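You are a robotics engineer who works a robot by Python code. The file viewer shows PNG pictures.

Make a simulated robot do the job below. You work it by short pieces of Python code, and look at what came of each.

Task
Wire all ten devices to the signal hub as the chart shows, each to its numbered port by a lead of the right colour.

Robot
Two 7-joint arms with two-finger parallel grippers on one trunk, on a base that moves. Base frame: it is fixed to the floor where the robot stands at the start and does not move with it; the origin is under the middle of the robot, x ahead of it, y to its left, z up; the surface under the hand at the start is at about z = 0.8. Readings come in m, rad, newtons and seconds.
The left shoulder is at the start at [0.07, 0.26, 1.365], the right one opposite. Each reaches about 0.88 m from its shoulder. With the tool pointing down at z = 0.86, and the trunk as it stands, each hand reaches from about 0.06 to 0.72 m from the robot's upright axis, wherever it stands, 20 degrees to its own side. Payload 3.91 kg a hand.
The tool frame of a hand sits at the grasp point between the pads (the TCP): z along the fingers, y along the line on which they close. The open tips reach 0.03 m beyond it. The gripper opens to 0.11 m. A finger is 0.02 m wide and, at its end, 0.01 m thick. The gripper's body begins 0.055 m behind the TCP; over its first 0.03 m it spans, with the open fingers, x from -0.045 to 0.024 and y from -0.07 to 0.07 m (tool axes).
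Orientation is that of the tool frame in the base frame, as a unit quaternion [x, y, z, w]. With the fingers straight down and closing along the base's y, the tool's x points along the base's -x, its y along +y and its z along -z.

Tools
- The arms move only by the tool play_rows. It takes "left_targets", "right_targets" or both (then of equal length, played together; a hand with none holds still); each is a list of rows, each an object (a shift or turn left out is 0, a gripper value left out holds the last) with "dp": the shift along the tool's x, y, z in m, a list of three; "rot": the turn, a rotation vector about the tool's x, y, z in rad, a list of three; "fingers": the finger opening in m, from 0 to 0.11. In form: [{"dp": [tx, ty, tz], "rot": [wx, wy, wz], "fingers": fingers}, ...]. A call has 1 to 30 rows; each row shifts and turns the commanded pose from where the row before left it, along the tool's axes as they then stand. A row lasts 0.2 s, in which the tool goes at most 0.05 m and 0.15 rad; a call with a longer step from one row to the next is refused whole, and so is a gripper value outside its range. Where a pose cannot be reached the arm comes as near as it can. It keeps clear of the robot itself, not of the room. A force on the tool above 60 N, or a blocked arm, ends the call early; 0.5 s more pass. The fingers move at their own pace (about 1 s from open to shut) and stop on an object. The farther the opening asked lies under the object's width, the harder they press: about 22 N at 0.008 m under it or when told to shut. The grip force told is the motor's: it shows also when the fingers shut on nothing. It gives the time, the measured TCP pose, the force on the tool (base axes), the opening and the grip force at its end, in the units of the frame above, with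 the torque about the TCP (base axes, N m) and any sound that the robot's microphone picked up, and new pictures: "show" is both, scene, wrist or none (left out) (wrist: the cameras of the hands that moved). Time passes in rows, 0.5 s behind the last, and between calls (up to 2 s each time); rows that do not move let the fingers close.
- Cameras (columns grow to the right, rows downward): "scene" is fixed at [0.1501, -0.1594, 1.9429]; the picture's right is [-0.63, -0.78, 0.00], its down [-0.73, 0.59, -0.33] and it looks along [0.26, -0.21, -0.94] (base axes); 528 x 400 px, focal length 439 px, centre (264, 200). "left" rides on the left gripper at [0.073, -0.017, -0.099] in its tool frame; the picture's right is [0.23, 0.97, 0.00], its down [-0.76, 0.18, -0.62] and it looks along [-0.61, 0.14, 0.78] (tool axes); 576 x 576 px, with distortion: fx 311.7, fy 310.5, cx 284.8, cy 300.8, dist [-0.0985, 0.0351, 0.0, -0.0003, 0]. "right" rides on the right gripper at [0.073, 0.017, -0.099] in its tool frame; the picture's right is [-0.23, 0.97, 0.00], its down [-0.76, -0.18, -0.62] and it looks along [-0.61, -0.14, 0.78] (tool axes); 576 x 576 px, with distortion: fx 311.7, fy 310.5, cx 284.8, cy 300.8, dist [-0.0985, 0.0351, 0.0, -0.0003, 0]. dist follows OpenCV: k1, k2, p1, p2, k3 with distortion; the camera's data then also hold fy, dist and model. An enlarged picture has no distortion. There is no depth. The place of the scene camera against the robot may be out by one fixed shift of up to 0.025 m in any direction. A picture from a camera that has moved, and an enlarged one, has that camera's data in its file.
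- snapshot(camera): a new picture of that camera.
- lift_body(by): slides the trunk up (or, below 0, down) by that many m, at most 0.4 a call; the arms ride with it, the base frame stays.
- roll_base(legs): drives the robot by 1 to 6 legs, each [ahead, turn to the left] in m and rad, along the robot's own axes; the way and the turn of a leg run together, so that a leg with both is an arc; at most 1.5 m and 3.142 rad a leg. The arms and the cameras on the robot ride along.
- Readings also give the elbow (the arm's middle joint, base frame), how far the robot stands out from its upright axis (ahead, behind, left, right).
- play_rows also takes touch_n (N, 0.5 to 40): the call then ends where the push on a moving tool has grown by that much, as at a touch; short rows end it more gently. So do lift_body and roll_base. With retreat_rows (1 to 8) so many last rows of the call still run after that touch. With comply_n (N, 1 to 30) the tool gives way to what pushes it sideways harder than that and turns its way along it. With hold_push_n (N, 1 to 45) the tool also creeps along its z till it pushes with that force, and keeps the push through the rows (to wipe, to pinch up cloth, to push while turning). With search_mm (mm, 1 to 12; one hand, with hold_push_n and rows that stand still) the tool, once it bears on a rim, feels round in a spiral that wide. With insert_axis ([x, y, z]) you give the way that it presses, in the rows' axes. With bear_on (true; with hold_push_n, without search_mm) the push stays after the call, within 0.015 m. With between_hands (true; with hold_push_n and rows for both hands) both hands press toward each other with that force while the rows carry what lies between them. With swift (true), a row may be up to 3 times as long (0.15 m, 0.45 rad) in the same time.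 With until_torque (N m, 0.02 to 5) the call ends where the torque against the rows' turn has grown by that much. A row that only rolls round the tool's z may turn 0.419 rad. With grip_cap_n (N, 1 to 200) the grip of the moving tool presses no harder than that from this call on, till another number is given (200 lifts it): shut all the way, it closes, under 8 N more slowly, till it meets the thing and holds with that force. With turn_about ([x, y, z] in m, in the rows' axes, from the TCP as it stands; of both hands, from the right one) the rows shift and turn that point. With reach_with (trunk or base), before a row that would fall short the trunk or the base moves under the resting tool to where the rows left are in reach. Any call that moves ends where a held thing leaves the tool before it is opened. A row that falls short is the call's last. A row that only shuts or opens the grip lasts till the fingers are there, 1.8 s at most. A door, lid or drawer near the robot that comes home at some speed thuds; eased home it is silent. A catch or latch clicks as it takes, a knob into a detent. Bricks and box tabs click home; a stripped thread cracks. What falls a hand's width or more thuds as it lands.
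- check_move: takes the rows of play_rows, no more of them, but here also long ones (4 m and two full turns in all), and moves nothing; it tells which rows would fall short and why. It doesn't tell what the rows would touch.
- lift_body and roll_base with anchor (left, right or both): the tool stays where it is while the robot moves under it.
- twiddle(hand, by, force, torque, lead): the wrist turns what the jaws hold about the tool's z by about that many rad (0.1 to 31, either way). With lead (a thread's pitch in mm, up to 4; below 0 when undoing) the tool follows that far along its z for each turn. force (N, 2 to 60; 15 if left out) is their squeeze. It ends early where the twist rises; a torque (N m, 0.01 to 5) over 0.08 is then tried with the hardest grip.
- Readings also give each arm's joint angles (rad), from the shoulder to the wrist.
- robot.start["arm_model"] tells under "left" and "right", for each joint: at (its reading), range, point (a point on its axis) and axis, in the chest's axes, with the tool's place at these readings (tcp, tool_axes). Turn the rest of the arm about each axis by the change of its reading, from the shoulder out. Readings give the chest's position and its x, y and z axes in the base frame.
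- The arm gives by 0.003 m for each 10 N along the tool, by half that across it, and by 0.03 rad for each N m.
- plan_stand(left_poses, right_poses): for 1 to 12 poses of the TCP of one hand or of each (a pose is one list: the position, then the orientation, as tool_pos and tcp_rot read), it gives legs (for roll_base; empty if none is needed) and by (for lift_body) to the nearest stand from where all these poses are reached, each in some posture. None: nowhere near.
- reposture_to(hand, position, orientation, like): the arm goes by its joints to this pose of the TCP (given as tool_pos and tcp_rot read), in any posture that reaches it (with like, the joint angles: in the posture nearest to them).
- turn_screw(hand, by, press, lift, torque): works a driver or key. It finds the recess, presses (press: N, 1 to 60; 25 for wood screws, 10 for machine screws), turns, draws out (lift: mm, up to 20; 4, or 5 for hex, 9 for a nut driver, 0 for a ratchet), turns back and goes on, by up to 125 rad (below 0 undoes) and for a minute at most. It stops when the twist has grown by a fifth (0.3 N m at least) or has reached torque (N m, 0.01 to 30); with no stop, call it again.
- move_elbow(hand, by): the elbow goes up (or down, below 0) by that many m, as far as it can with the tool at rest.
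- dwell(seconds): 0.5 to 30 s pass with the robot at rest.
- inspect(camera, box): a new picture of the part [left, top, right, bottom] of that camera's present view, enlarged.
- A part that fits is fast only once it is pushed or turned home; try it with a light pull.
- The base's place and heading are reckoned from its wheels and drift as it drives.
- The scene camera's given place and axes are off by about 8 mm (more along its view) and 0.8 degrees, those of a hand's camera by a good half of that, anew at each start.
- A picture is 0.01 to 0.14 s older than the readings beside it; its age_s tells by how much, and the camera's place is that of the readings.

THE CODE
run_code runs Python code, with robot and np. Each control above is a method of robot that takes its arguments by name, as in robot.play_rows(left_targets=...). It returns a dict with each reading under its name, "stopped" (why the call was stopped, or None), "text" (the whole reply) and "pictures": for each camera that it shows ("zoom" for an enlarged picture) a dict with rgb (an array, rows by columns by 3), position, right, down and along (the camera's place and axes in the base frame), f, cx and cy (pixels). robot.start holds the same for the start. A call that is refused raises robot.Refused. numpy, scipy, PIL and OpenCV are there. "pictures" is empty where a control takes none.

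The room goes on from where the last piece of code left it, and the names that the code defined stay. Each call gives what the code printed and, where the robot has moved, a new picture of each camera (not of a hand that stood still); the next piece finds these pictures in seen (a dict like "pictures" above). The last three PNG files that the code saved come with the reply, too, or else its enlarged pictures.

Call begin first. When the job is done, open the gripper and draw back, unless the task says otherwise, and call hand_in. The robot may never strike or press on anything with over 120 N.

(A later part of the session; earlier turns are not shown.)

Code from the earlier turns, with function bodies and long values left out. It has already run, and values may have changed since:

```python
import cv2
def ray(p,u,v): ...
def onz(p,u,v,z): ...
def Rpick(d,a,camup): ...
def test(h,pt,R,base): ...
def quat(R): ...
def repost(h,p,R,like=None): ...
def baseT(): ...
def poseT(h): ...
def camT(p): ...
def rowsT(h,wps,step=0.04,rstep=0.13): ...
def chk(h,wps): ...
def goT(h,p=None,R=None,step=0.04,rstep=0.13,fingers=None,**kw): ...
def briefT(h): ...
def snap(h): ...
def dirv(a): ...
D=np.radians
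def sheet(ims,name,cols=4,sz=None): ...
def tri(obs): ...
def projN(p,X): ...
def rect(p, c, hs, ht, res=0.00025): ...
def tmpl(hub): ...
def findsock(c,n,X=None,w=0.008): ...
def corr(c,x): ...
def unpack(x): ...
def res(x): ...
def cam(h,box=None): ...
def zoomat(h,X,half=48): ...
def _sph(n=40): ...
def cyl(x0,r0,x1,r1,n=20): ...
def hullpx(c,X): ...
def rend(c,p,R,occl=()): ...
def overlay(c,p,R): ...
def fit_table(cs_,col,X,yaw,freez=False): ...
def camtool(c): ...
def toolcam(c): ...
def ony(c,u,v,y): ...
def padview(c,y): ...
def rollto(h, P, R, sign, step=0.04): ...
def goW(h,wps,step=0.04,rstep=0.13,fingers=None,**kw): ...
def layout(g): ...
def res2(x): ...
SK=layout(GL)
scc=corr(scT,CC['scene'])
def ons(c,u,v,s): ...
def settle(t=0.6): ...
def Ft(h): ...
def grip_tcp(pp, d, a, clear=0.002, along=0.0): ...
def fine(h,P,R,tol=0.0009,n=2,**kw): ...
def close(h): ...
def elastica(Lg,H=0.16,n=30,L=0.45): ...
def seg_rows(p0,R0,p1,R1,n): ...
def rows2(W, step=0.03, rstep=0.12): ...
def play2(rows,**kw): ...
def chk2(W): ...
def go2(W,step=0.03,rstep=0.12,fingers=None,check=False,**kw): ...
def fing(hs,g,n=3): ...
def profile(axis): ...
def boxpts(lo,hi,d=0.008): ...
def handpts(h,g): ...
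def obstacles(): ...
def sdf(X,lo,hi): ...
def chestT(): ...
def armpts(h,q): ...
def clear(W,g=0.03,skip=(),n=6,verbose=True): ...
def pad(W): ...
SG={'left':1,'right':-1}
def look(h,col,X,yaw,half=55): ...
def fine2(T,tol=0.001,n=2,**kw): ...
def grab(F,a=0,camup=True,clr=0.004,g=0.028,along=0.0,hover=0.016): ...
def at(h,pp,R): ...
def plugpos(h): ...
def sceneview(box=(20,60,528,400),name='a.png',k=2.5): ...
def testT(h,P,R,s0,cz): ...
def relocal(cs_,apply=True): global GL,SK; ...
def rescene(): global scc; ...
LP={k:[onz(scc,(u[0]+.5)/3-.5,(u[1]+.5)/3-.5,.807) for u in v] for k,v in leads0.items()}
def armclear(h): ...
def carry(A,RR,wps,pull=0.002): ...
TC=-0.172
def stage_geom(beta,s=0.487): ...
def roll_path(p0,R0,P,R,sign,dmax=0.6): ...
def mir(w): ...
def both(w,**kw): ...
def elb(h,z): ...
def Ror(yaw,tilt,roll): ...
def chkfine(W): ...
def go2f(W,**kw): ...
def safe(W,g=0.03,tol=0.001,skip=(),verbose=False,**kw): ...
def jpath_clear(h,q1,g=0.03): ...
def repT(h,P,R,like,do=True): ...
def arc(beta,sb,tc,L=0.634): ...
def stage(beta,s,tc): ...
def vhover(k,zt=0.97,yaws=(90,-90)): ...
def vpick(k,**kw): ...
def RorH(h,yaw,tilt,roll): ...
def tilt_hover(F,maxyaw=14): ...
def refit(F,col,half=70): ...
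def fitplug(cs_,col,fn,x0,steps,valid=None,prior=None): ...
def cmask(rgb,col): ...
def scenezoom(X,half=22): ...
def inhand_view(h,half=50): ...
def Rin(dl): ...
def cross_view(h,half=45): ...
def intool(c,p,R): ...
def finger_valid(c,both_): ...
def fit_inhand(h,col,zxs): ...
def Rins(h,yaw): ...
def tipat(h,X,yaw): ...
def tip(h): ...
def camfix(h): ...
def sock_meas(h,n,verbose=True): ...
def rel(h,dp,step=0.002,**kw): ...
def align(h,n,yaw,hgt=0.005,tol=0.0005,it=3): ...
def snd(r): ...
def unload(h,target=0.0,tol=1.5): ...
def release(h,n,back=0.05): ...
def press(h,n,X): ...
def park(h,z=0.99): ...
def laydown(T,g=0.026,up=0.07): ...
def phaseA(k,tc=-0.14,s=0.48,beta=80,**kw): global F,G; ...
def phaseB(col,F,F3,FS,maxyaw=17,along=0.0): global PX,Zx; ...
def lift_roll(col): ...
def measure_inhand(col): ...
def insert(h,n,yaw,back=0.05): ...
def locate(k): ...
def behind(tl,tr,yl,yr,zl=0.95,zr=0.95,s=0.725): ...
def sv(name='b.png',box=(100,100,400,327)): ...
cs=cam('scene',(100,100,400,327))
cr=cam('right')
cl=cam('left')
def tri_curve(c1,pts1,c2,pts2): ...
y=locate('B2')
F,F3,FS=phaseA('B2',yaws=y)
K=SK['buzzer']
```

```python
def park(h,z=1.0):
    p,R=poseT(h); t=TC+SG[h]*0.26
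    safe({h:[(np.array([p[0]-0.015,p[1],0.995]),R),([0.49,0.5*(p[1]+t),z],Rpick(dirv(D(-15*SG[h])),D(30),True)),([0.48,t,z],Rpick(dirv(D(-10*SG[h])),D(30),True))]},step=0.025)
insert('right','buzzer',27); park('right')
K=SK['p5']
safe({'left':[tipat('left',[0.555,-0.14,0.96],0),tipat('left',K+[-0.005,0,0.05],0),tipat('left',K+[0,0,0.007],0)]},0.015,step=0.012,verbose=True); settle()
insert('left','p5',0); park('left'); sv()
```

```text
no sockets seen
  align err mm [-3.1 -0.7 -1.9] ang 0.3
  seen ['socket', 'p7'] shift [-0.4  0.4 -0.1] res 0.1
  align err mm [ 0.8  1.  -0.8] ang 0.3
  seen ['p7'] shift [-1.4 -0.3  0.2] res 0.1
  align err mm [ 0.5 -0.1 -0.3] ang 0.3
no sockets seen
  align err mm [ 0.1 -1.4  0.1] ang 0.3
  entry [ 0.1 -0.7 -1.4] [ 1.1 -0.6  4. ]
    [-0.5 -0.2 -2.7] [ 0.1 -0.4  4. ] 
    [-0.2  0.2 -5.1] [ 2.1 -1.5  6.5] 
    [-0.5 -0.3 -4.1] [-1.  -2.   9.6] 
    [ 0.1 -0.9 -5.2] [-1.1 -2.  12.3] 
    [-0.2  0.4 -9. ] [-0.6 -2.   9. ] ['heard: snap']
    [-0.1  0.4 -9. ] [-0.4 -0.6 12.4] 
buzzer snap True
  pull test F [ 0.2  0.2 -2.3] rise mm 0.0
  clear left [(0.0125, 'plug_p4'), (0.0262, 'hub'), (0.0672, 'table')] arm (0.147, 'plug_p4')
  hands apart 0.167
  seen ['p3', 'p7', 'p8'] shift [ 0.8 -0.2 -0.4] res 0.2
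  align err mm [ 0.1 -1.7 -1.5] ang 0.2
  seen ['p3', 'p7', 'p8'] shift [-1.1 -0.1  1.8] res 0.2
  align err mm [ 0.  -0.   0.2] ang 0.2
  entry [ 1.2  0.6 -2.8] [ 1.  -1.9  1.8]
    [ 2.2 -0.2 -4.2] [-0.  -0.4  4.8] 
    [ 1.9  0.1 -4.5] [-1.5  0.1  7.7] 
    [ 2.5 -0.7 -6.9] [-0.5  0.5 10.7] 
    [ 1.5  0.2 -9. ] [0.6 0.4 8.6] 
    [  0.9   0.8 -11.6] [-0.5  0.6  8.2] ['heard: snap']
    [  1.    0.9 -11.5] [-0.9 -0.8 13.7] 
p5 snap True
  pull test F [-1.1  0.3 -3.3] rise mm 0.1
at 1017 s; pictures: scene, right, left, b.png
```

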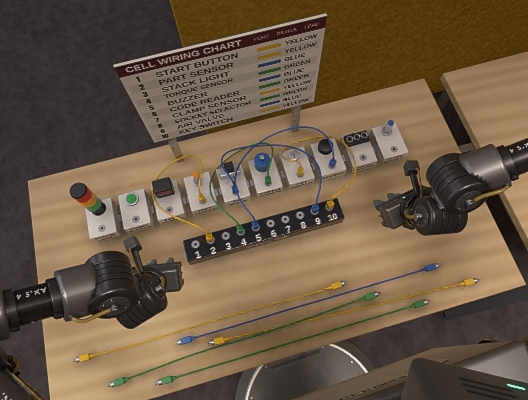

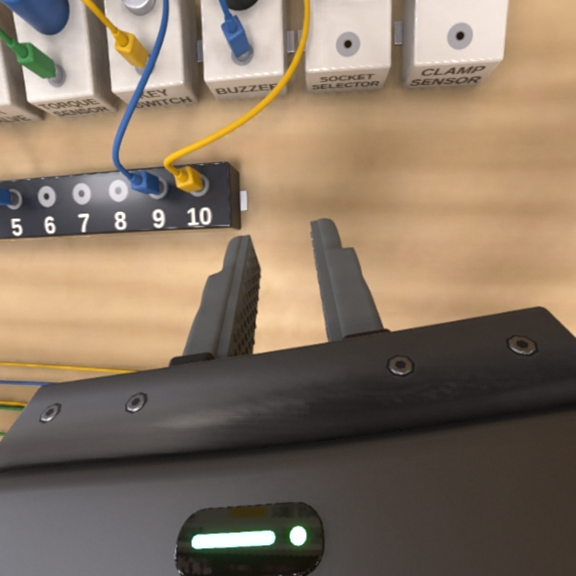

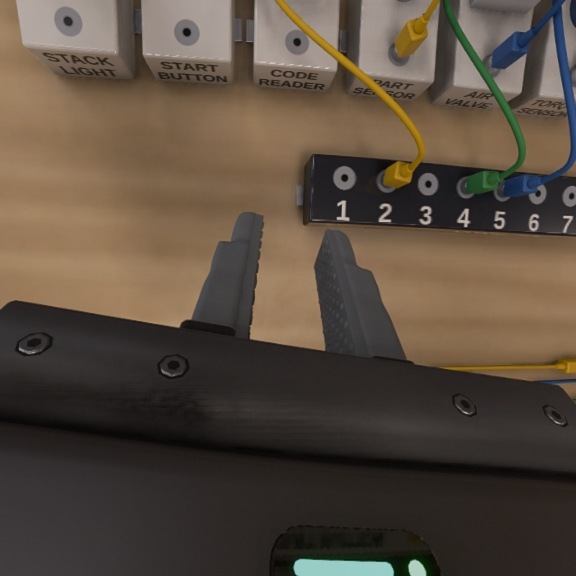

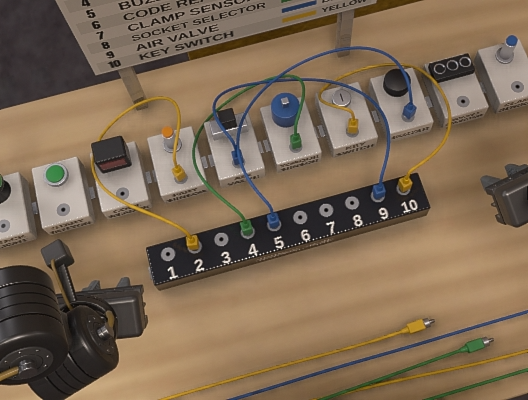

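```python
y=locate('Gb')
F,F3,FS=phaseA('Gb',yaws=y)
```

```text
Traceback (most recent call last):
  File "code90", line 2, in <module>
    y=locate('Gb')
  File "code80", line 5, in locate
    c=scenezoom(LP[k][i],26); y0=(1-2*i)*np.pi/2; m=cv2.morphologyEx(cmask(c['rgb'],k[0]),cv2.MORPH_OPEN,np.ones((21,21),np.uint8))
  File "code64", line 10, in scenezoom
    u=projN(scc,X); return cam('scene',[u[0]-half*1.32,u[1]-half,u[0]+half*1.32,u[1]+half])
                           ~~~^^^^^^^^^^^^^^^^^^^^^^^^^^^^^^^^^^^^^^^^^^^^^^^^^^^^^^^^^^^^^
  File "code16", line 5, in cam
    else: r=robot.inspect(camera=h,box=[int(b) for b in box]); p=r['pictures']['zoom']
            ~~~~~~~~~~~~~^^^^^^^^^^^^^^^^^^^^^^^^^^^^^^^^^^^^
Refused: 405 is not a number from 0 to 400
at 1017 s; pictures: none, as the robot has not moved
```

```python
def scenezoom(X,half=22):
    u=projN(scc,X); u=np.clip(u,[half*1.32+1,half+1],[527-half*1.32,399-half]); return cam('scene',[u[0]-half*1.32,u[1]-half,u[0]+half*1.32,u[1]+half])
def locate(k):
    out=[]
    for i in (0,1):
        c=scenezoom(LP[k][i],26); y0=(1-2*i)*np.pi/2; m=cv2.morphologyEx(cmask(c['rgb'],k[0]),cv2.MORPH_OPEN,np.ones((21,21),np.uint8))
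        n,lab,st,ce=cv2.connectedComponentsWithStats((m>0.5).astype(np.uint8)); X=LP[k][i]
        if n>1: j=1+np.argmin(np.linalg.norm(ce[1:]-projN(c,X),axis=1)); X=onz(c,*ce[j],0.809)
        (p,RP),yw,s_=fit_table([c],k[0],X,y0); print(k,i,'scene',p,round(np.degrees(yw),1),round(s_,2)); out.append((p,np.degrees(yw),s_))
    for i in (0,1):
        if out[i][2]>0.6: LP[k][i]=out[i][0]+[0.001,0,0]
    return [o[1] if o[2]>0.6 else (1-2*i)*90 for i,o in enumerate(out)]
y=locate('Gb')
F,F3,FS=phaseA('Gb',yaws=y)
```

```text
Gb 0 scene [0.2859 0.2729 0.8075] 92.2 0.84
Gb 1 scene [ 0.3113 -0.3675  0.8075] -86.1 0.83
left plug [0.2887 0.2729 0.8075] 94.7 score 0.77
right plug [ 0.3129 -0.3638  0.8075] -89.0 score 0.79
left gap 0.014 22.3 err [ 1.2 -1.2  1.2] F [ 0.2 -0.1  0.7] inhand [0.0016 0.     0.0287] [ 1.    0.   -0.01]
right gap 0.0141 22.1 err [-0.3  0.3  0.5] F [ 0.8 -0.1  1.6] inhand [0.0005 0.     0.028 ] [ 1.     0.    -0.007]
STOPPED stopped in row 3 (left hand): the force on the tool changed by as much as was asked; the commanded pose now lies on the row's line, as far along as th
left laid [0.4802 0.0831 0.8072] F [ 0.3 -0.3  0.6]
STOPPED stopped in row 3 (right hand): the force on the tool changed by as much as was asked; the commanded pose now lies on the row's line, as far along as t
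right laid [ 0.4798 -0.3636  0.8085] F [-0.4 -0.1 -0.6]
left plug [0.4807 0.0833 0.8075] 14.6 score 0.8
right plug [ 0.4813 -0.3653  0.8075] -11.5 score 0.86
left t 1050.1 posT [0.445  0.0749 0.8548] zT [ 0.745  0.183 -0.641] F [-0.1 -0.3 -0.1] gap 0.0363 0.1 q [0.262, 0.546, -1.491, 1.901, 1.443, -1.002, 0.298] stop None
right t 1050.1 posT [ 0.4475 -0.3589  0.8561] zT [ 0.748 -0.142 -0.648] F [0.1 0.  0.1] gap 0.036 0.1 q [0.07, 0.361, -1.225, 1.901, 1.466, -0.89, 0.017] stop None
left refit [0.4812 0.0838 0.8075] 17.2 0.87
right refit [ 0.4837 -0.3653  0.8075] -12.1 0.88
left scene [0.4786 0.0833 0.8075] 16.0 0.82
right scene [ 0.4793 -0.3664  0.8075] -11.9 0.8
at 1050 s; pictures: scene, right, left, a.png
```

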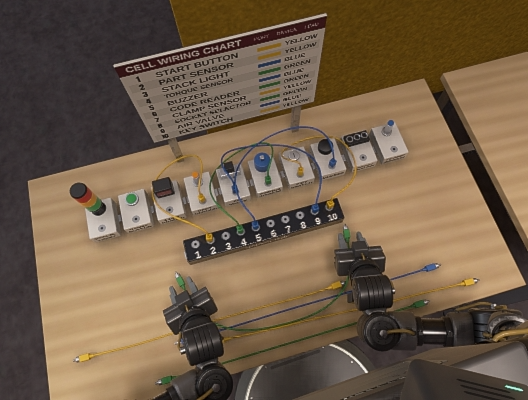

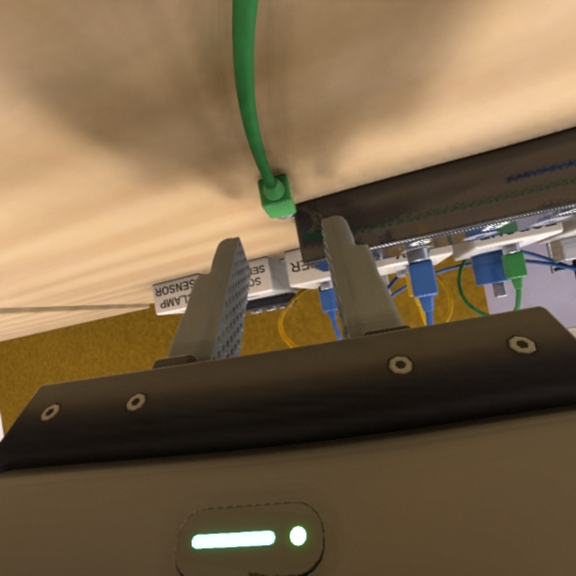

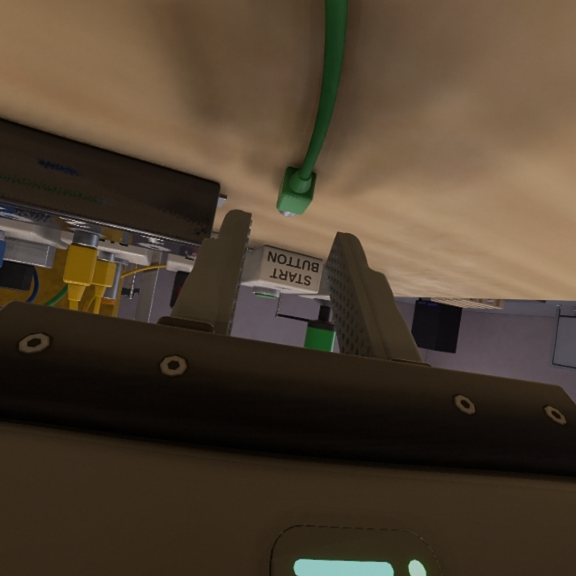

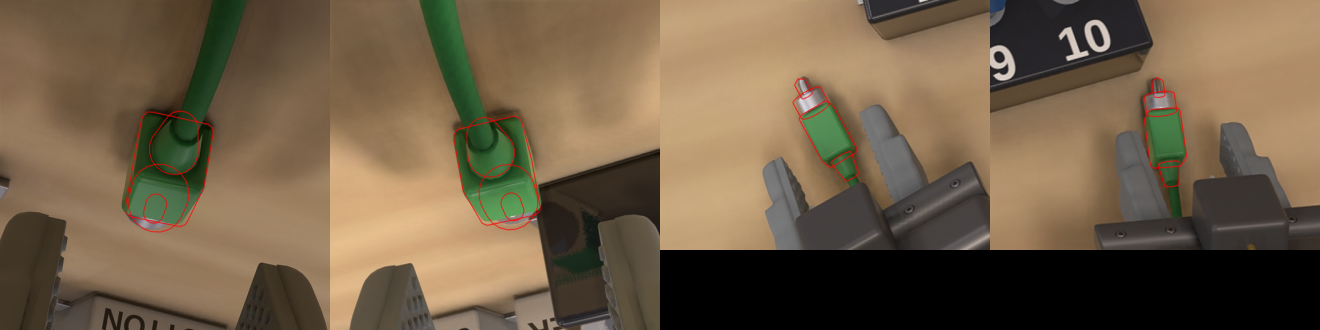

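```python
phaseB('G',F,F3,FS)
behind(0.07,-0.15,-12,5,0.97,0.99)
K=SK['code']
safe({'left':[tipat('left',[0.66,0.09,0.96],-25),tipat('left',K+[-0.04,0.035,0.07],-25),tipat('left',K+[-0.04,0.035,0.009],-25)],'right':[tipat('right',[0.66,-0.15,0.99],5),tipat('right',[0.62,-0.15,0.98],5),tipat('right',[0.62,-0.15,0.975],5)]},0.015,step=0.012,verbose=True); settle(); sv(box=(80,110,300,277))
```

```text
left gap 0.014 22.2 err [ 0.5  0.1 -1. ] F [ 1.1 -1.7  0.2] inhand [0.0025 0.     0.0283] [-0.641  0.     0.768]
right gap 0.0139 21.9 err [-0.4  0.5 -0. ] F [-0.3 -1.2 -0.6] inhand [0.0026 0.     0.0297] [-0.64   0.     0.768]
left inhand [0.002  0.     0.0267] angle 38.7 was [0.0025 0.     0.0283] 39.8
right inhand [0.0027 0.     0.0279] angle 36.7 was [0.0026 0.     0.0297] 39.8
  clear left [(0.0318, 'start'), (0.0355, 'code'), (0.0548, 'codetop')] arm (0.155, 'stacktop')
  clear right [(0.0832, 'chart'), (0.0994, 'airtop'), (0.1069, 'torquetop')] arm (0.164, 'chart')
  hands apart 0.128
at 1085 s; pictures: scene, right, left, a.png, b.png
```

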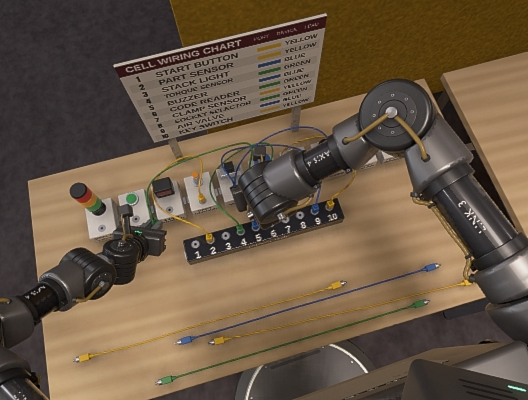

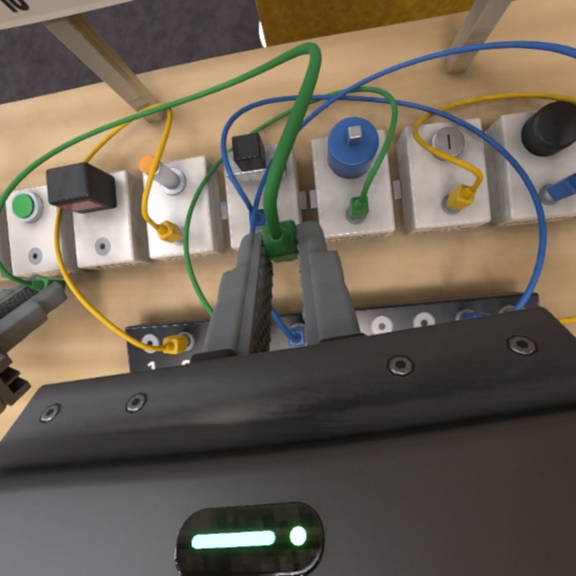

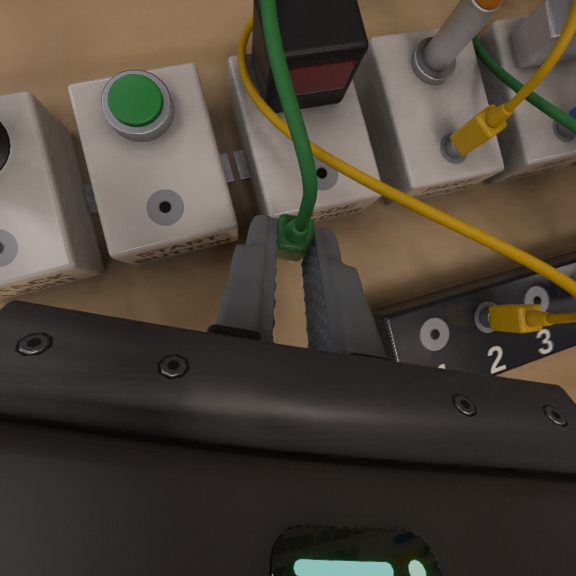

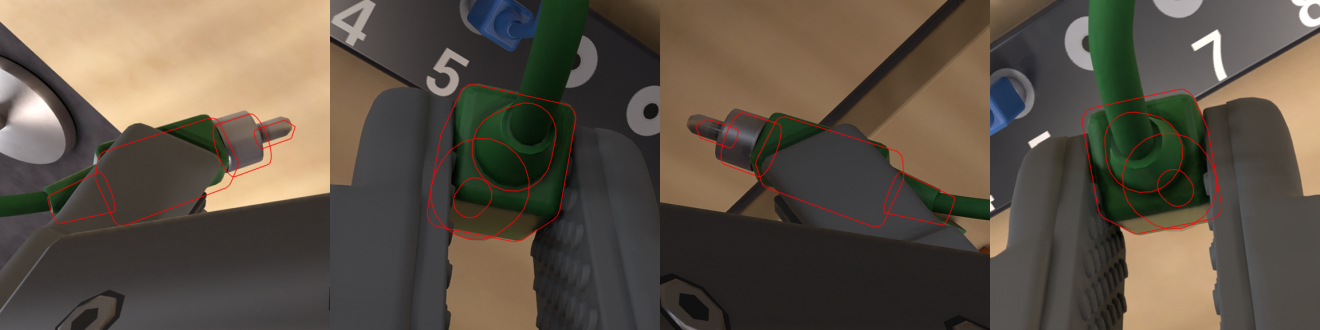

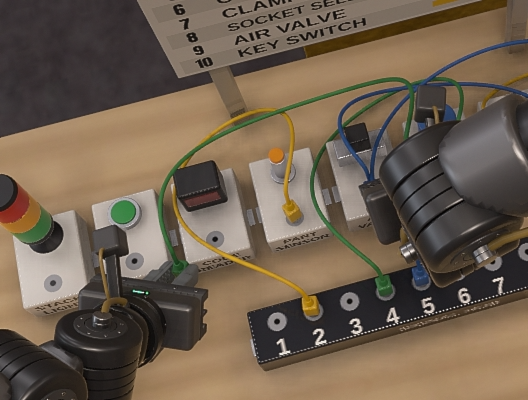

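```python
safe({'left':[tipat('left',K+[0,0,0.007],-25)]},0.015,step=0.005,touch_n=4); settle(); briefT('left'); print(tip('left')-K)
z=zoomat('right',K+[0,0,0.02],50); sheet([z['rgb'],scenezoom(K+[0,0,0.02],35)['rgb']],'b.png',sz=450)
```

```text
left t 1088.9 posT [0.6483 0.0758 0.8987] zT [ 0.564 -0.27  -0.78 ] F [ 0.3  0.  -0.3] gap 0.0139 21.5 q [1.295, 0.634, -2.087, 1.517, -0.202, -0.387, -1.377] stop None
[-0.0008  0.0005  0.0084]
at 1089 s; pictures: scene, left, b.png
```

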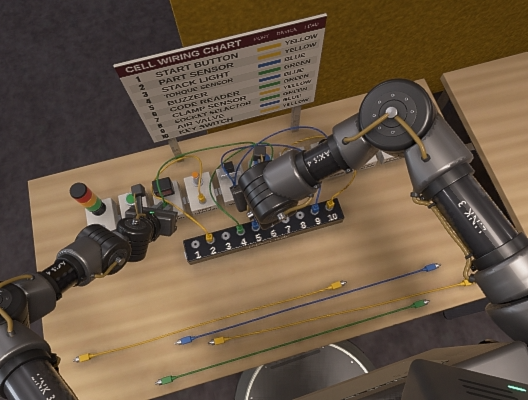

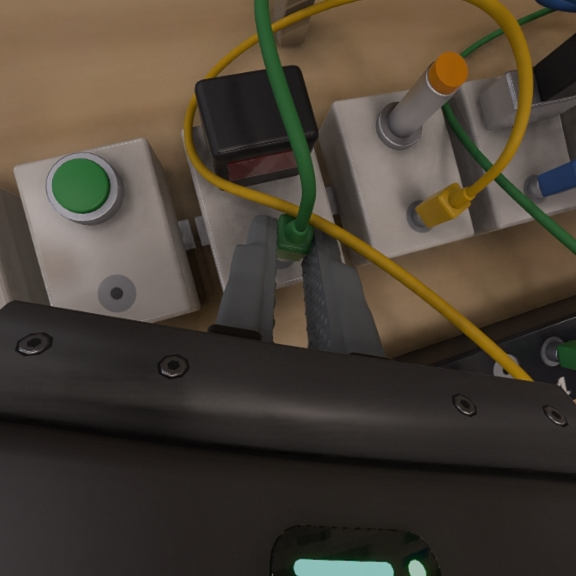

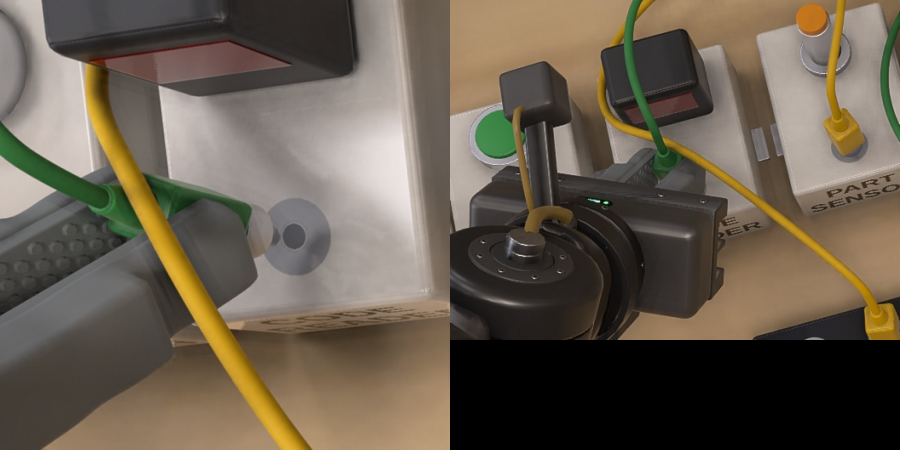

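```python
insert('left','code',-25,back=0.02)
p,R=poseT('left'); safe({'left':[(p-0.05*dirv(D(-25))+[0,0,0.012],R)]},step=0.01,touch_n=4); park('left')
K=SK['p6']
safe({'right':[tipat('right',[0.55,-0.18,0.97],0),tipat('right',K+[-0.008,0,0.05],0),tipat('right',K+[0,0,0.007],0)]},0.015,step=0.012,verbose=True); settle()
insert('right','p6',0); park('right'); sv()
```

```text
no sockets seen
  align err mm [ 0.8 -0.5 -3.4] ang 0.4
no sockets seen
  align err mm [ 0.3  1.1 -1. ] ang 0.4
no sockets seen
  align err mm [-0.3  1.2  0.4] ang 0.4
no sockets seen
  align err mm [ 0.1 -1.   1. ] ang 0.4
  entry [-0.6  0.6 -2.2] [ 1.7 -0.6  2.9]
    [ 1.4 -0.9 -1.8] [ 1.2 -0.3  3.5] 
    [ 0.9 -0.1 -3.7] [ 1.  -0.1  6.3] 
    [ 1.   0.3 -3.9] [-2.1  1.5  9.3] 
    [ 0.2 -0.2 -4.2] [-2.2  1.1 11.1] 
    [ 1.1 -0.  -7.6] [0.9 1.5 8.6] ['heard: snap']
    [ 1.3  0.  -7.9] [ 0.5  1.5 12.1] 
code snap True
  pull test F [ 0.9 -1.7 -2. ] rise mm 0.0
  clear right [(0.0125, 'plug_p5'), (0.0275, 'hub'), (0.0502, 'plug_p4')] arm (0.148, 'plug_p5')
  hands apart 0.138
  seen ['p3', 'p7', 'p8'] shift [ 0.2  0.2 -0.1] res 1.0
  align err mm [ 0.8  0.5 -3.1] ang 0.1
  seen ['p3', 'p7', 'p8'] shift [ 0.2 -0.6  0.1] res 1.3
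  align err mm [-0.6 -0.5 -0.3] ang 0.1
  seen ['p3', 'p7', 'p8'] shift [0.1 0.1 0.4] res 1.1
  align err mm [ 0.4 -0.   0.1] ang 0.1
  entry [-0.  -0.4 -1.9] [2.1 1.2 3.9]
    [-0.6  0.8 -4. ] [-1.2 -0.2  6.6] 
    [ 0.1 -0.3 -3.9] [-1.9 -1.8  8.9] 
    [ 0.3 -1.5 -5.8] [ 0.  -1.3 11.2] 
    [ 0.3 -0.2 -8.2] [1.5 0.5 8.1] ['heard: snap']
    [-0.7  1.2 -9. ] [-0.  -1.5 12.7] 
p6 snap True
  pull test F [ 1.3  1.8 -2.7] rise mm -0.1
at 1140 s; pictures: scene, right, left, b.png
```

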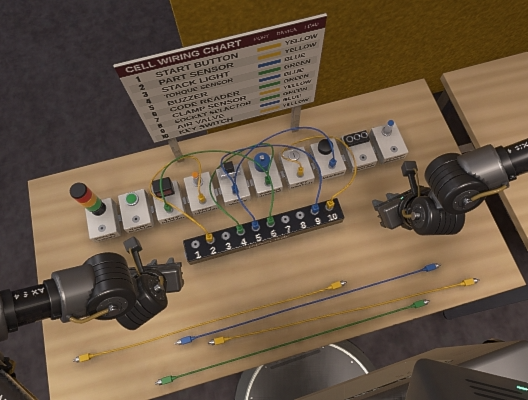

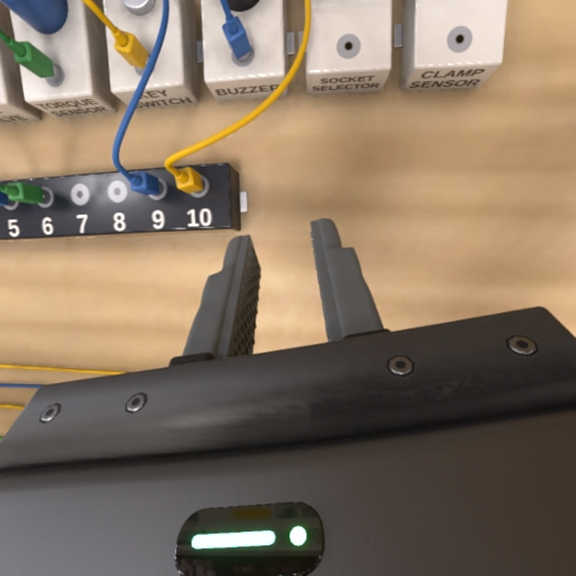

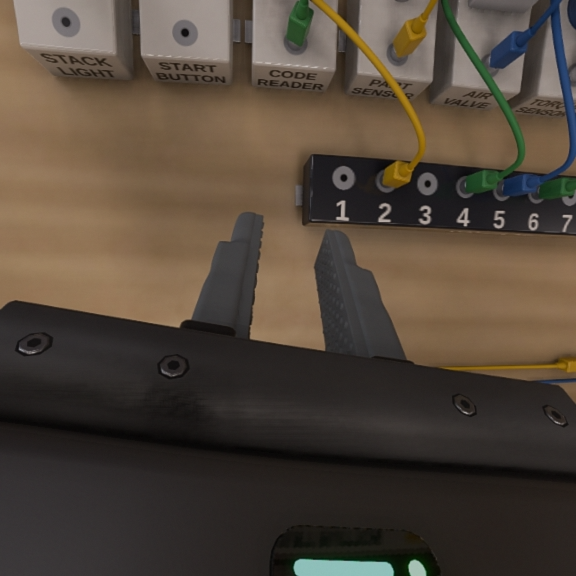

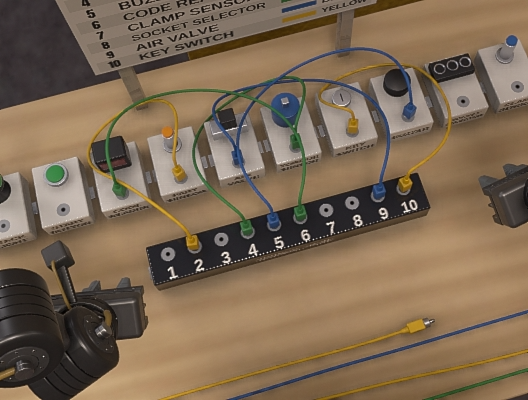

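```python
LP['G2'][1]=LP['G2'][1]+[0,0.004,0]
y=locate('G2')
F,F3,FS=phaseA('G2',yaws=y)
```

```text
G2 0 scene [0.2585 0.1629 0.8075] 89.3 0.86
G2 1 scene [ 0.2595 -0.4781  0.8075] -89.4 0.86
left plug [0.2606 0.1634 0.8075] 91.1 score 0.75
right plug [ 0.2611 -0.4739  0.8075] -90.7 score 0.78
left gap 0.014 22.2 err [-0.9 -0.  -0.1] F [-0.6 -0.4  0.3] inhand [0.     0.     0.0274] [ 1.     0.    -0.001]
right gap 0.0141 22.1 err [-0.1 -1.6  0.2] F [ 0.2 -0.   0.3] inhand [-0.0017  0.      0.0277] [1.    0.    0.004]
STOPPED stopped in row 4 (left hand): the force on the tool changed by as much as was asked; the commanded pose now lies on the row's line, as far along as th
left laid [0.4794 0.083  0.8071] F [ 0.1  0.1 -0.2]
STOPPED stopped in row 4 (right hand): the force on the tool changed by as much as was asked; the commanded pose now lies on the row's line, as far along as t
right laid [ 0.4793 -0.3651  0.8075] F [-0.3  1.1  0.4]
left plug [0.4791 0.0835 0.8075] 13.1 score 0.82
right plug [ 0.4836 -0.3651  0.8075] -12.0 score 0.86
left t 1173.8 posT [0.4454 0.0758 0.8577] zT [ 0.749  0.175 -0.639] F [-0.1  0.9 -0.5] gap 0.0363 0.0 q [0.311, 0.56, -1.576, 1.883, 1.45, -1.014, 0.36] stop None
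right t 1173.8 posT [ 0.4479 -0.358   0.8564] zT [ 0.75  -0.161 -0.641] F [ 0.2 -0.2 -0.2] gap 0.0361 0.1 q [0.063, 0.347, -1.213, 1.866, 1.454, -0.873, 0.04] stop None
left refit [0.48   0.0849 0.8075] 16.2 0.88
right refit [ 0.4888 -0.3659  0.8075] -11.4 0.9
left scene [0.4769 0.0827 0.8075] 14.3 0.81
right scene [ 0.4817 -0.3668  0.8075] -12.6 0.81
at 1174 s; pictures: scene, right, left, a.png
```

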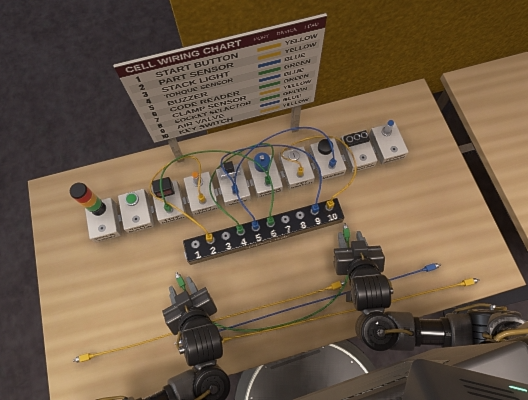

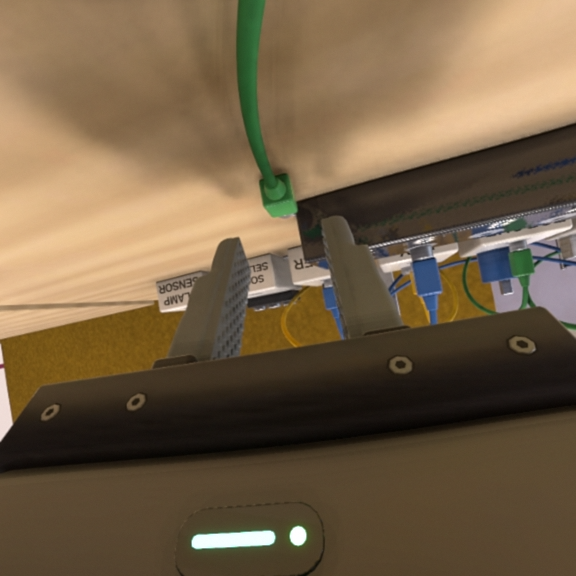

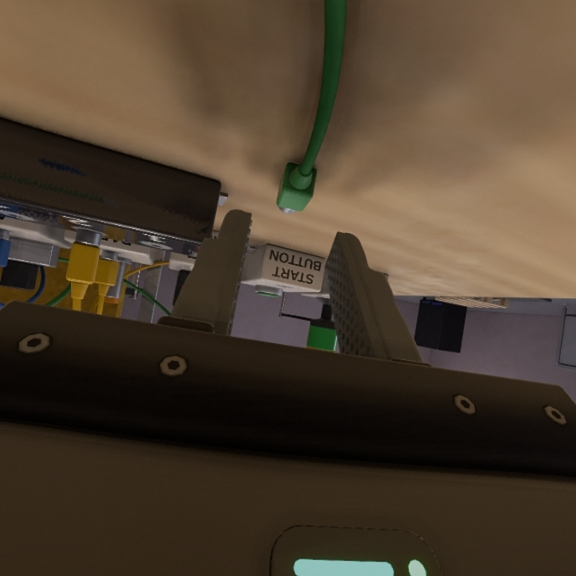

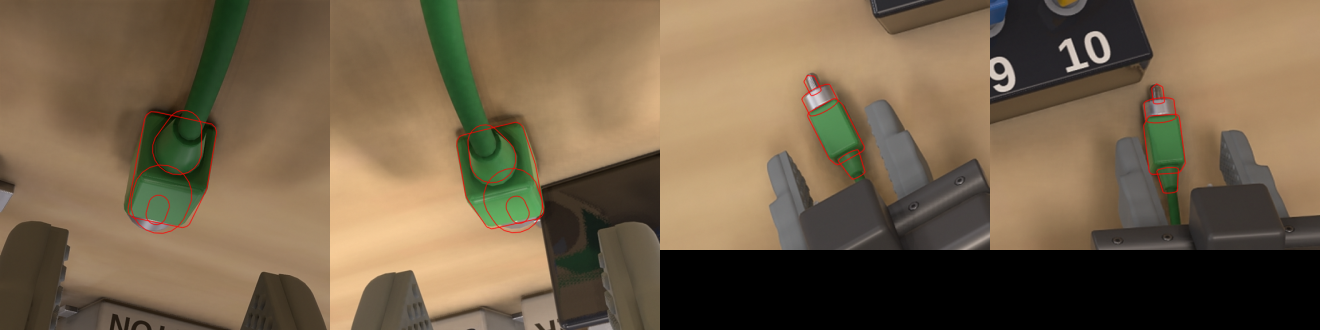

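```python
phaseB('G',F,F3,FS)
behind(-0.25,-0.475,-12,12,0.99,0.96)
K=SK['socket']
safe({'right':[tipat('right',K+[0,0,0.11],15),tipat('right',K+[0,0,0.008],15)],'left':[tipat('left',[0.66,-0.255,0.99],-8),tipat('left',[0.61,-0.258,0.98],-5)]},0.015,step=0.012,verbose=True); settle(); sv(box=(160,90,460,317))
K8=SK['p8']; print(chkfine({'left':[tipat('left',[0.55,-0.258,0.97],-3),tipat('left',K8+[0,0,-0.016],-3)]}))
```

```text
left gap 0.0138 22.2 err [-0.4  0.2  0.9] F [-0.4 -0.2  1. ] inhand [0.0033 0.     0.0302] [-0.643  0.     0.766]
right gap 0.0142 22.1 err [ 0.8 -1.5 -0.1] F [-0.3  0.4 -0.1] inhand [0.0036 0.     0.0284] [-0.64   0.     0.769]
left inhand [0.0025 0.     0.0286] angle 40.2 was [0.0033 0.     0.0302] 40.0
right inhand [0.0035 0.     0.0265] angle 36.0 was [0.0036 0.     0.0284] 39.8
  clear right [(0.0266, 'sockettop'), (0.027, 'socket'), (0.0441, 'clamp')] arm (0.168, 'clamptop')
  clear left [(0.0824, 'chart'), (0.1059, 'torquetop'), (0.1203, 'plug_p9')] arm (0.172, 'chart')
  hands apart 0.129
every row is in reach
at 1210 s; pictures: scene, right, left, a.png, b.png
```

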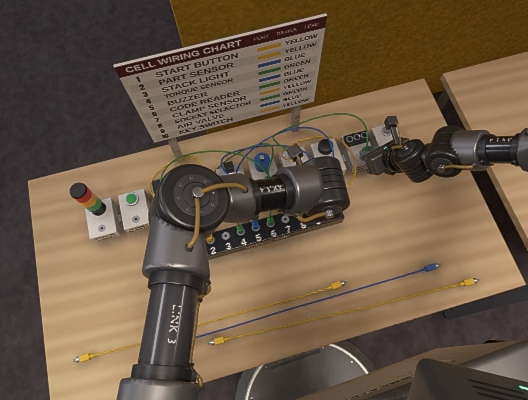

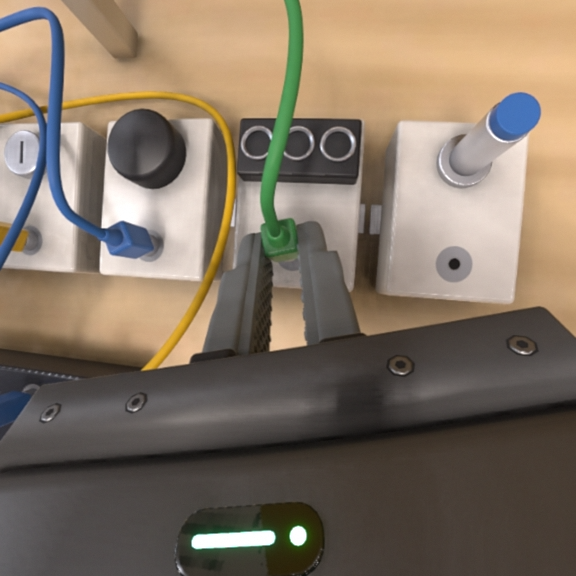

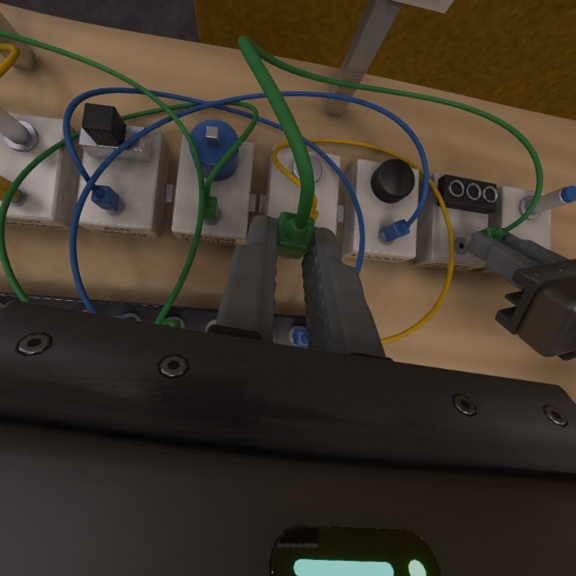

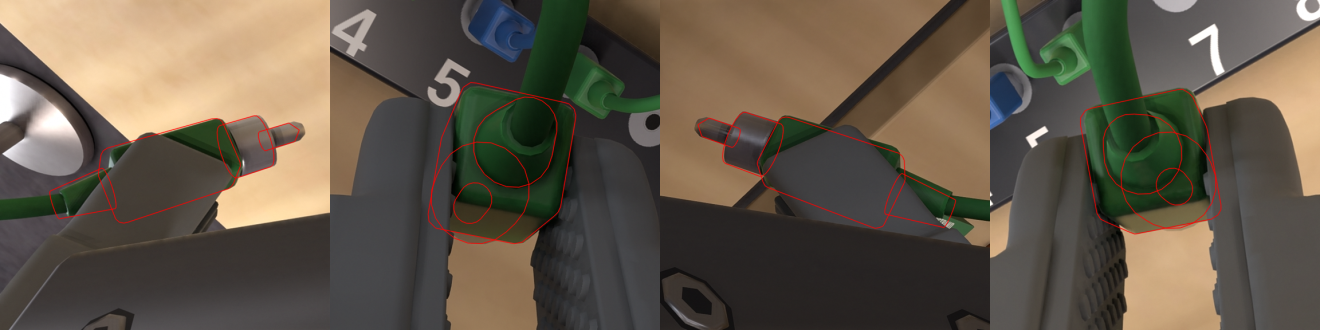

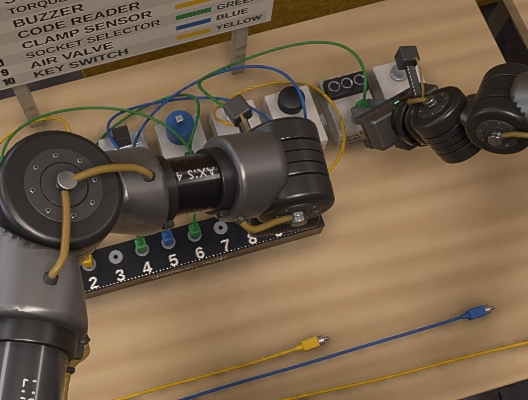

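```python
def park(h,z=1.0,w=0.26):
    p,R=poseT(h); t=TC+SG[h]*w
    safe({h:[(np.array([p[0]-0.015,p[1],0.995]),R),([0.49,0.5*(p[1]+t),z],Rpick(dirv(D(-15*SG[h])),D(30),True)),([0.48,t,z],Rpick(dirv(D(-10*SG[h])),D(30),True))]},step=0.025)
insert('right','socket',15); park('right',w=0.36)
safe({'left':[tipat('left',[0.545,-0.256,0.97],-3),tipat('left',K8+[-0.01,0.001,0.05],-3),tipat('left',K8+[0,0,0.007],-3)]},0.015,step=0.012,verbose=True); settle()
insert('left','p8',-3); park('left'); sv(box=(140,90,440,317))
```

```text
seen ['clamp'] shift [-1.1 -0.3  0. ] res 0.1
  align err mm [-1.2 -1.1 -3.9] ang 0.4
  seen ['clamp'] shift [-1.3 -0.2  0. ] res 0.1
  align err mm [-0.3  0.   1.1] ang 0.4
  entry [ 1.8 -0.4 -1. ] [0.4 0.3 3.4]
    [ 0.2  0.9 -2.2] [-0.3 -0.6  4.4] 
    [ 0.3  0.1 -3.8] [-3.1 -1.7  8. ] 
    [ 1.6 -0.4 -4.5] [-3.3  0.4 10.1] 
    [ 1.7 -0.4 -4.9] [-1.2 -1.3 11.6] 
    [ 1.2  0.7 -8.3] [-2.2  0.9  8.9] ['heard: snap']
    [ 1.3 -0.5 -9.7] [-0.4  0.5 11.2] 
    [ 1.3 -0.5 -9.8] [-3.1 -0.3 15.6] 
socket snap True
  pull test F [ 1.4  0.9 -2. ] rise mm 0.1
  clear left [(0.0122, 'plug_p9'), (0.0277, 'hub'), (0.049, 'plug_p6')] arm (0.15, 'plug_p9')
  hands apart 0.165
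  seen ['p7'] shift [-0.5 -0.1 -0.1] res 0.0
  align err mm [-1.3  1.2 -2. ] ang 0.0
  seen ['p7'] shift [-0.4  0.7  0. ] res 0.1
  align err mm [ 0.8 -0.6  0.6] ang 0.0
  seen ['p7'] shift [-0.4  1.   0. ] res 0.1
  align err mm [-0.1  0.2 -1.8] ang 0.0
  entry [ 0.6 -0.3 -2.6] [-0.4 -1.5  4.2]
    [ 0.5 -0.9 -4.5] [-0.4  0.6  6.1] 
    [ 1.5 -0.2 -4.5] [-0.4  1.9  9.9] 
    [ 2.3  0.1 -7.2] [-0.2  0.6  7.9] 
    [ 0.5 -0.5 -8.5] [1.5 1.  7.5] ['heard: snap']
    [ 0.5 -0.3 -8.9] [-1.2 -0.6 12.8] 
p8 snap True
  pull test F [-1.6 -0.3 -2.9] rise mm -0.5
Traceback (most recent call last):
  File "code97", line 7, in <module>
    insert('left','p8',-3); park('left'); sv(box=(140,90,440,317))
                            ~~~~^^^^^^^^
  File "code97", line 4, in park
    safe({h:[(np.array([p[0]-0.015,p[1],0.995]),R),([0.49,0.5*(p[1]+t),z],Rpick(dirv(D(-15*SG[h])),D(30),True)),([0.48,t,z],Rpick(dirv(D(-10*SG[h])),D(30),True))]},step=0.025)
    ~~~~^^^^^^^^^^^^^^^^^^^^^^^^^^^^^^^^^^^^^^^^^^^^^^^^^^^^^^^^^^^^^^^^^^^^^^^^^^^^^^^^^^^^^^^^^^^^^^^^^^^^^^^^^^^^^^^^^^^^^^^^^^^^^^^^^^^^^^^^^^^^^^^^^^^^^^^^^^^^^^^^^^^^^^^
  File "code54", line 13, in safe
    if 'every row' not in t: raise RuntimeError(t)
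                             ^^^^^^^^^^^^^^^^^^^^^
RuntimeError: left hand would fall short: row 10, 11, 12 (row 10: the arm would meet the robot's body; short by 0.034 m and 0.017 rad; another posture of the arm reaches the last pose; with reach_with the robot looks for a place from which the rows are in reach)
at 1259 s; pictures: scene, right, left
```

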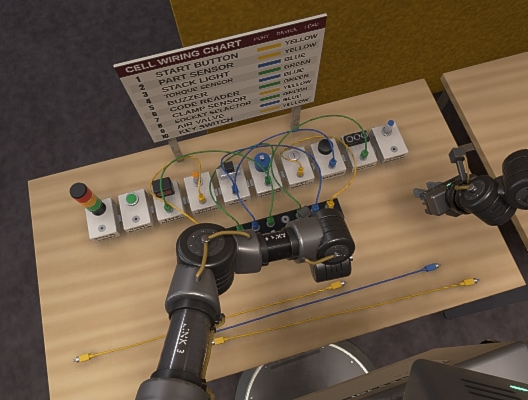

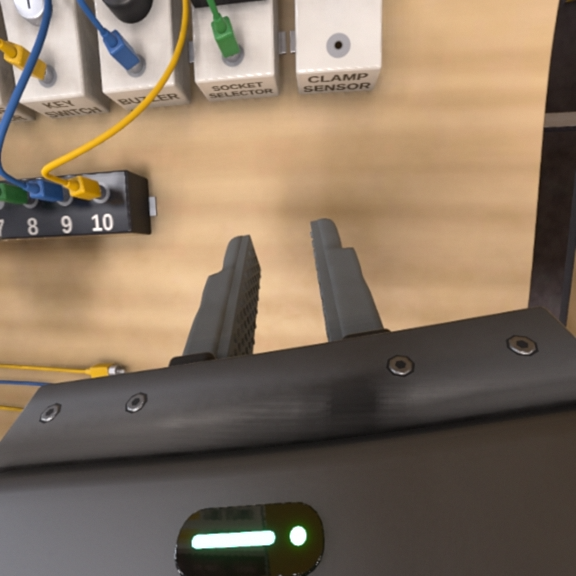

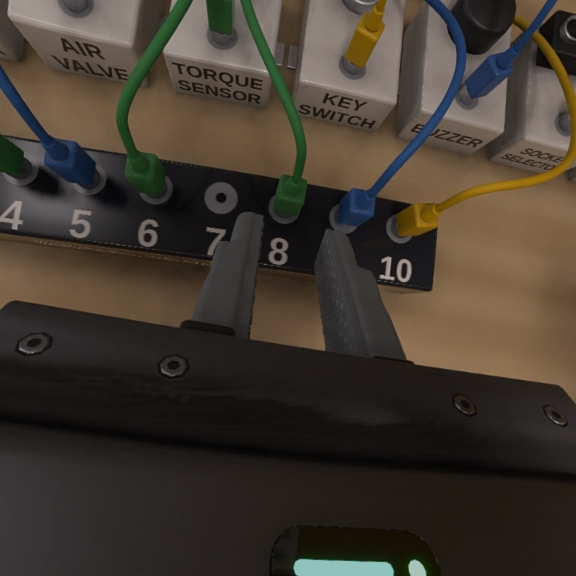

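```python
briefT('left')
def park(h,z=1.0,w=0.26):
    p,R=poseT(h); t=TC+SG[h]*w
    if (p[1]-TC)*SG[h]<0.05 and p[0]<0.56:
        safe({h:[([p[0]-0.02,p[1]+0.005*SG[h],p[2]+0.03],Rpick(dirv(D(-30*SG[h])),D(38),True))]},step=0.02); p,R=poseT(h)
    safe({h:[(np.array([p[0]-0.01,p[1],0.995]),R),([0.49,0.5*(p[1]+t),z],Rpick(dirv(D(-28*SG[h])),D(30),True)),([0.48,t,z],Rpick(dirv(D(-15*SG[h])),D(30),True))]},step=0.025)
park('left'); briefT('left'); sv(box=(140,90,440,317))
```

```text
left t 1259.4 posT [ 0.5019 -0.2548  0.9198] zT [ 0.648 -0.035 -0.76 ] F [ 0.2 -0.5  0. ] gap 0.0259 0.2 q [1.089, -0.251, -1.817, 1.41, -1.396, -1.147, 0.031] stop None
left t 1264.5 posT [0.4774 0.089  1.    ] zT [ 0.482 -0.129 -0.867] F [-0.4 -0.7  0.5] gap 0.0259 0.0 q [1.344, 0.862, -1.806, 2.279, -1.007, -0.819, -0.675] stop None
at 1265 s; pictures: scene, left, b.png
```

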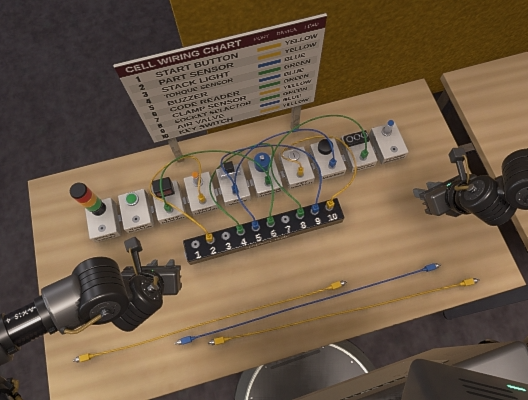

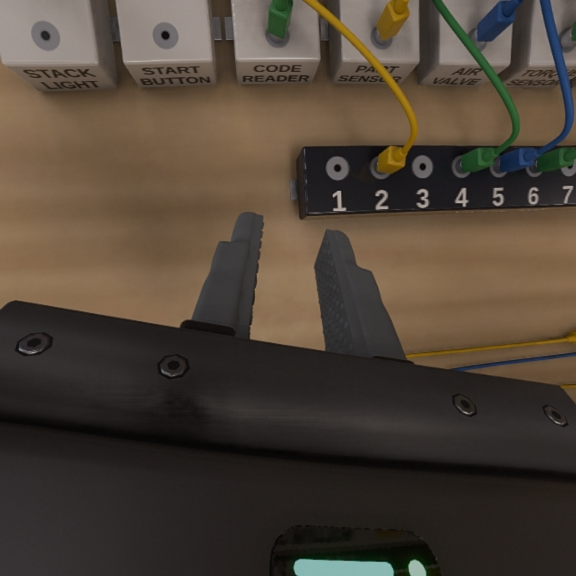

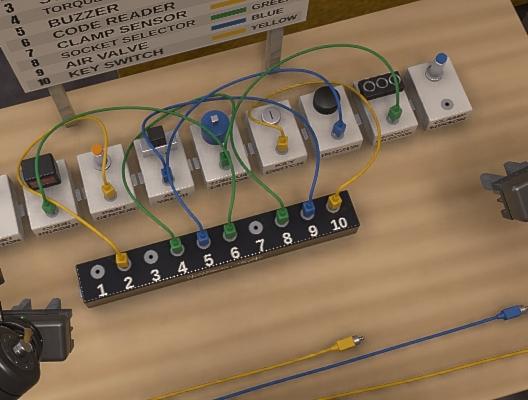

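```python
LP['Y2'][1]=LP['Y2'][1]+[0,0.004,0]
y=locate('Y2')
F,F3,FS=phaseA('Y2',yaws=y)
```

```text
Y2 0 scene [0.3625 0.3449 0.8075] 88.3 0.88
Y2 1 scene [ 0.3603 -0.2953  0.8075] -87.0 0.89
left plug [0.3659 0.3442 0.8075] 88.7 score 0.82
right plug [ 0.3616 -0.2918  0.8075] -87.9 score 0.85
left gap 0.014 21.6 err [ 0.3 -1.  -1.5] F [-0.1  0.6  0.4] inhand [0.001 0.    0.026] [ 1.     0.    -0.003]
right gap 0.0145 21.4 err [-1.2  0.6  0.4] F [0.1 0.2 0. ] inhand [0.0007 0.     0.0279] [ 1.     0.    -0.002]
STOPPED stopped in row 3 (left hand): the force on the tool changed by as much as was asked; the commanded pose now lies on the row's line, as far along as th
left laid [0.4799 0.0829 0.8085] F [ 0.3 -0.3  0.7]
STOPPED stopped in row 3 (right hand): the force on the tool changed by as much as was asked; the commanded pose now lies on the row's line, as far along as t
right laid [ 0.4818 -0.3641  0.8082] F [-0.5 -0.3  0.2]
left plug [0.4794 0.085  0.8075] 12.3 score 0.82
right plug [ 0.4824 -0.3649  0.8075] -13.2 score 0.85
left t 1298.1 posT [0.4447 0.0772 0.8564] zT [ 0.746  0.164 -0.646] F [-0.2 -0.1 -1.3] gap 0.0359 0.0 q [0.279, 0.578, -1.52, 1.908, 1.389, -1.005, 0.356] stop None
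right t 1298.1 posT [ 0.4493 -0.3543  0.8552] zT [ 0.749 -0.173 -0.64 ] F [ 0.4 -0.2 -0.5] gap 0.0358 0.1 q [0.045, 0.318, -1.176, 1.868, 1.457, -0.859, 0.007] stop None
left refit [0.4821 0.0856 0.8075] 12.8 0.83
right refit [ 0.4853 -0.3644  0.8075] -12.5 0.95
left scene [0.4775 0.0838 0.8075] 13.2 0.89
right scene [ 0.4808 -0.366   0.8075] -12.8 0.88
at 1298 s; pictures: scene, right, left, a.png
```

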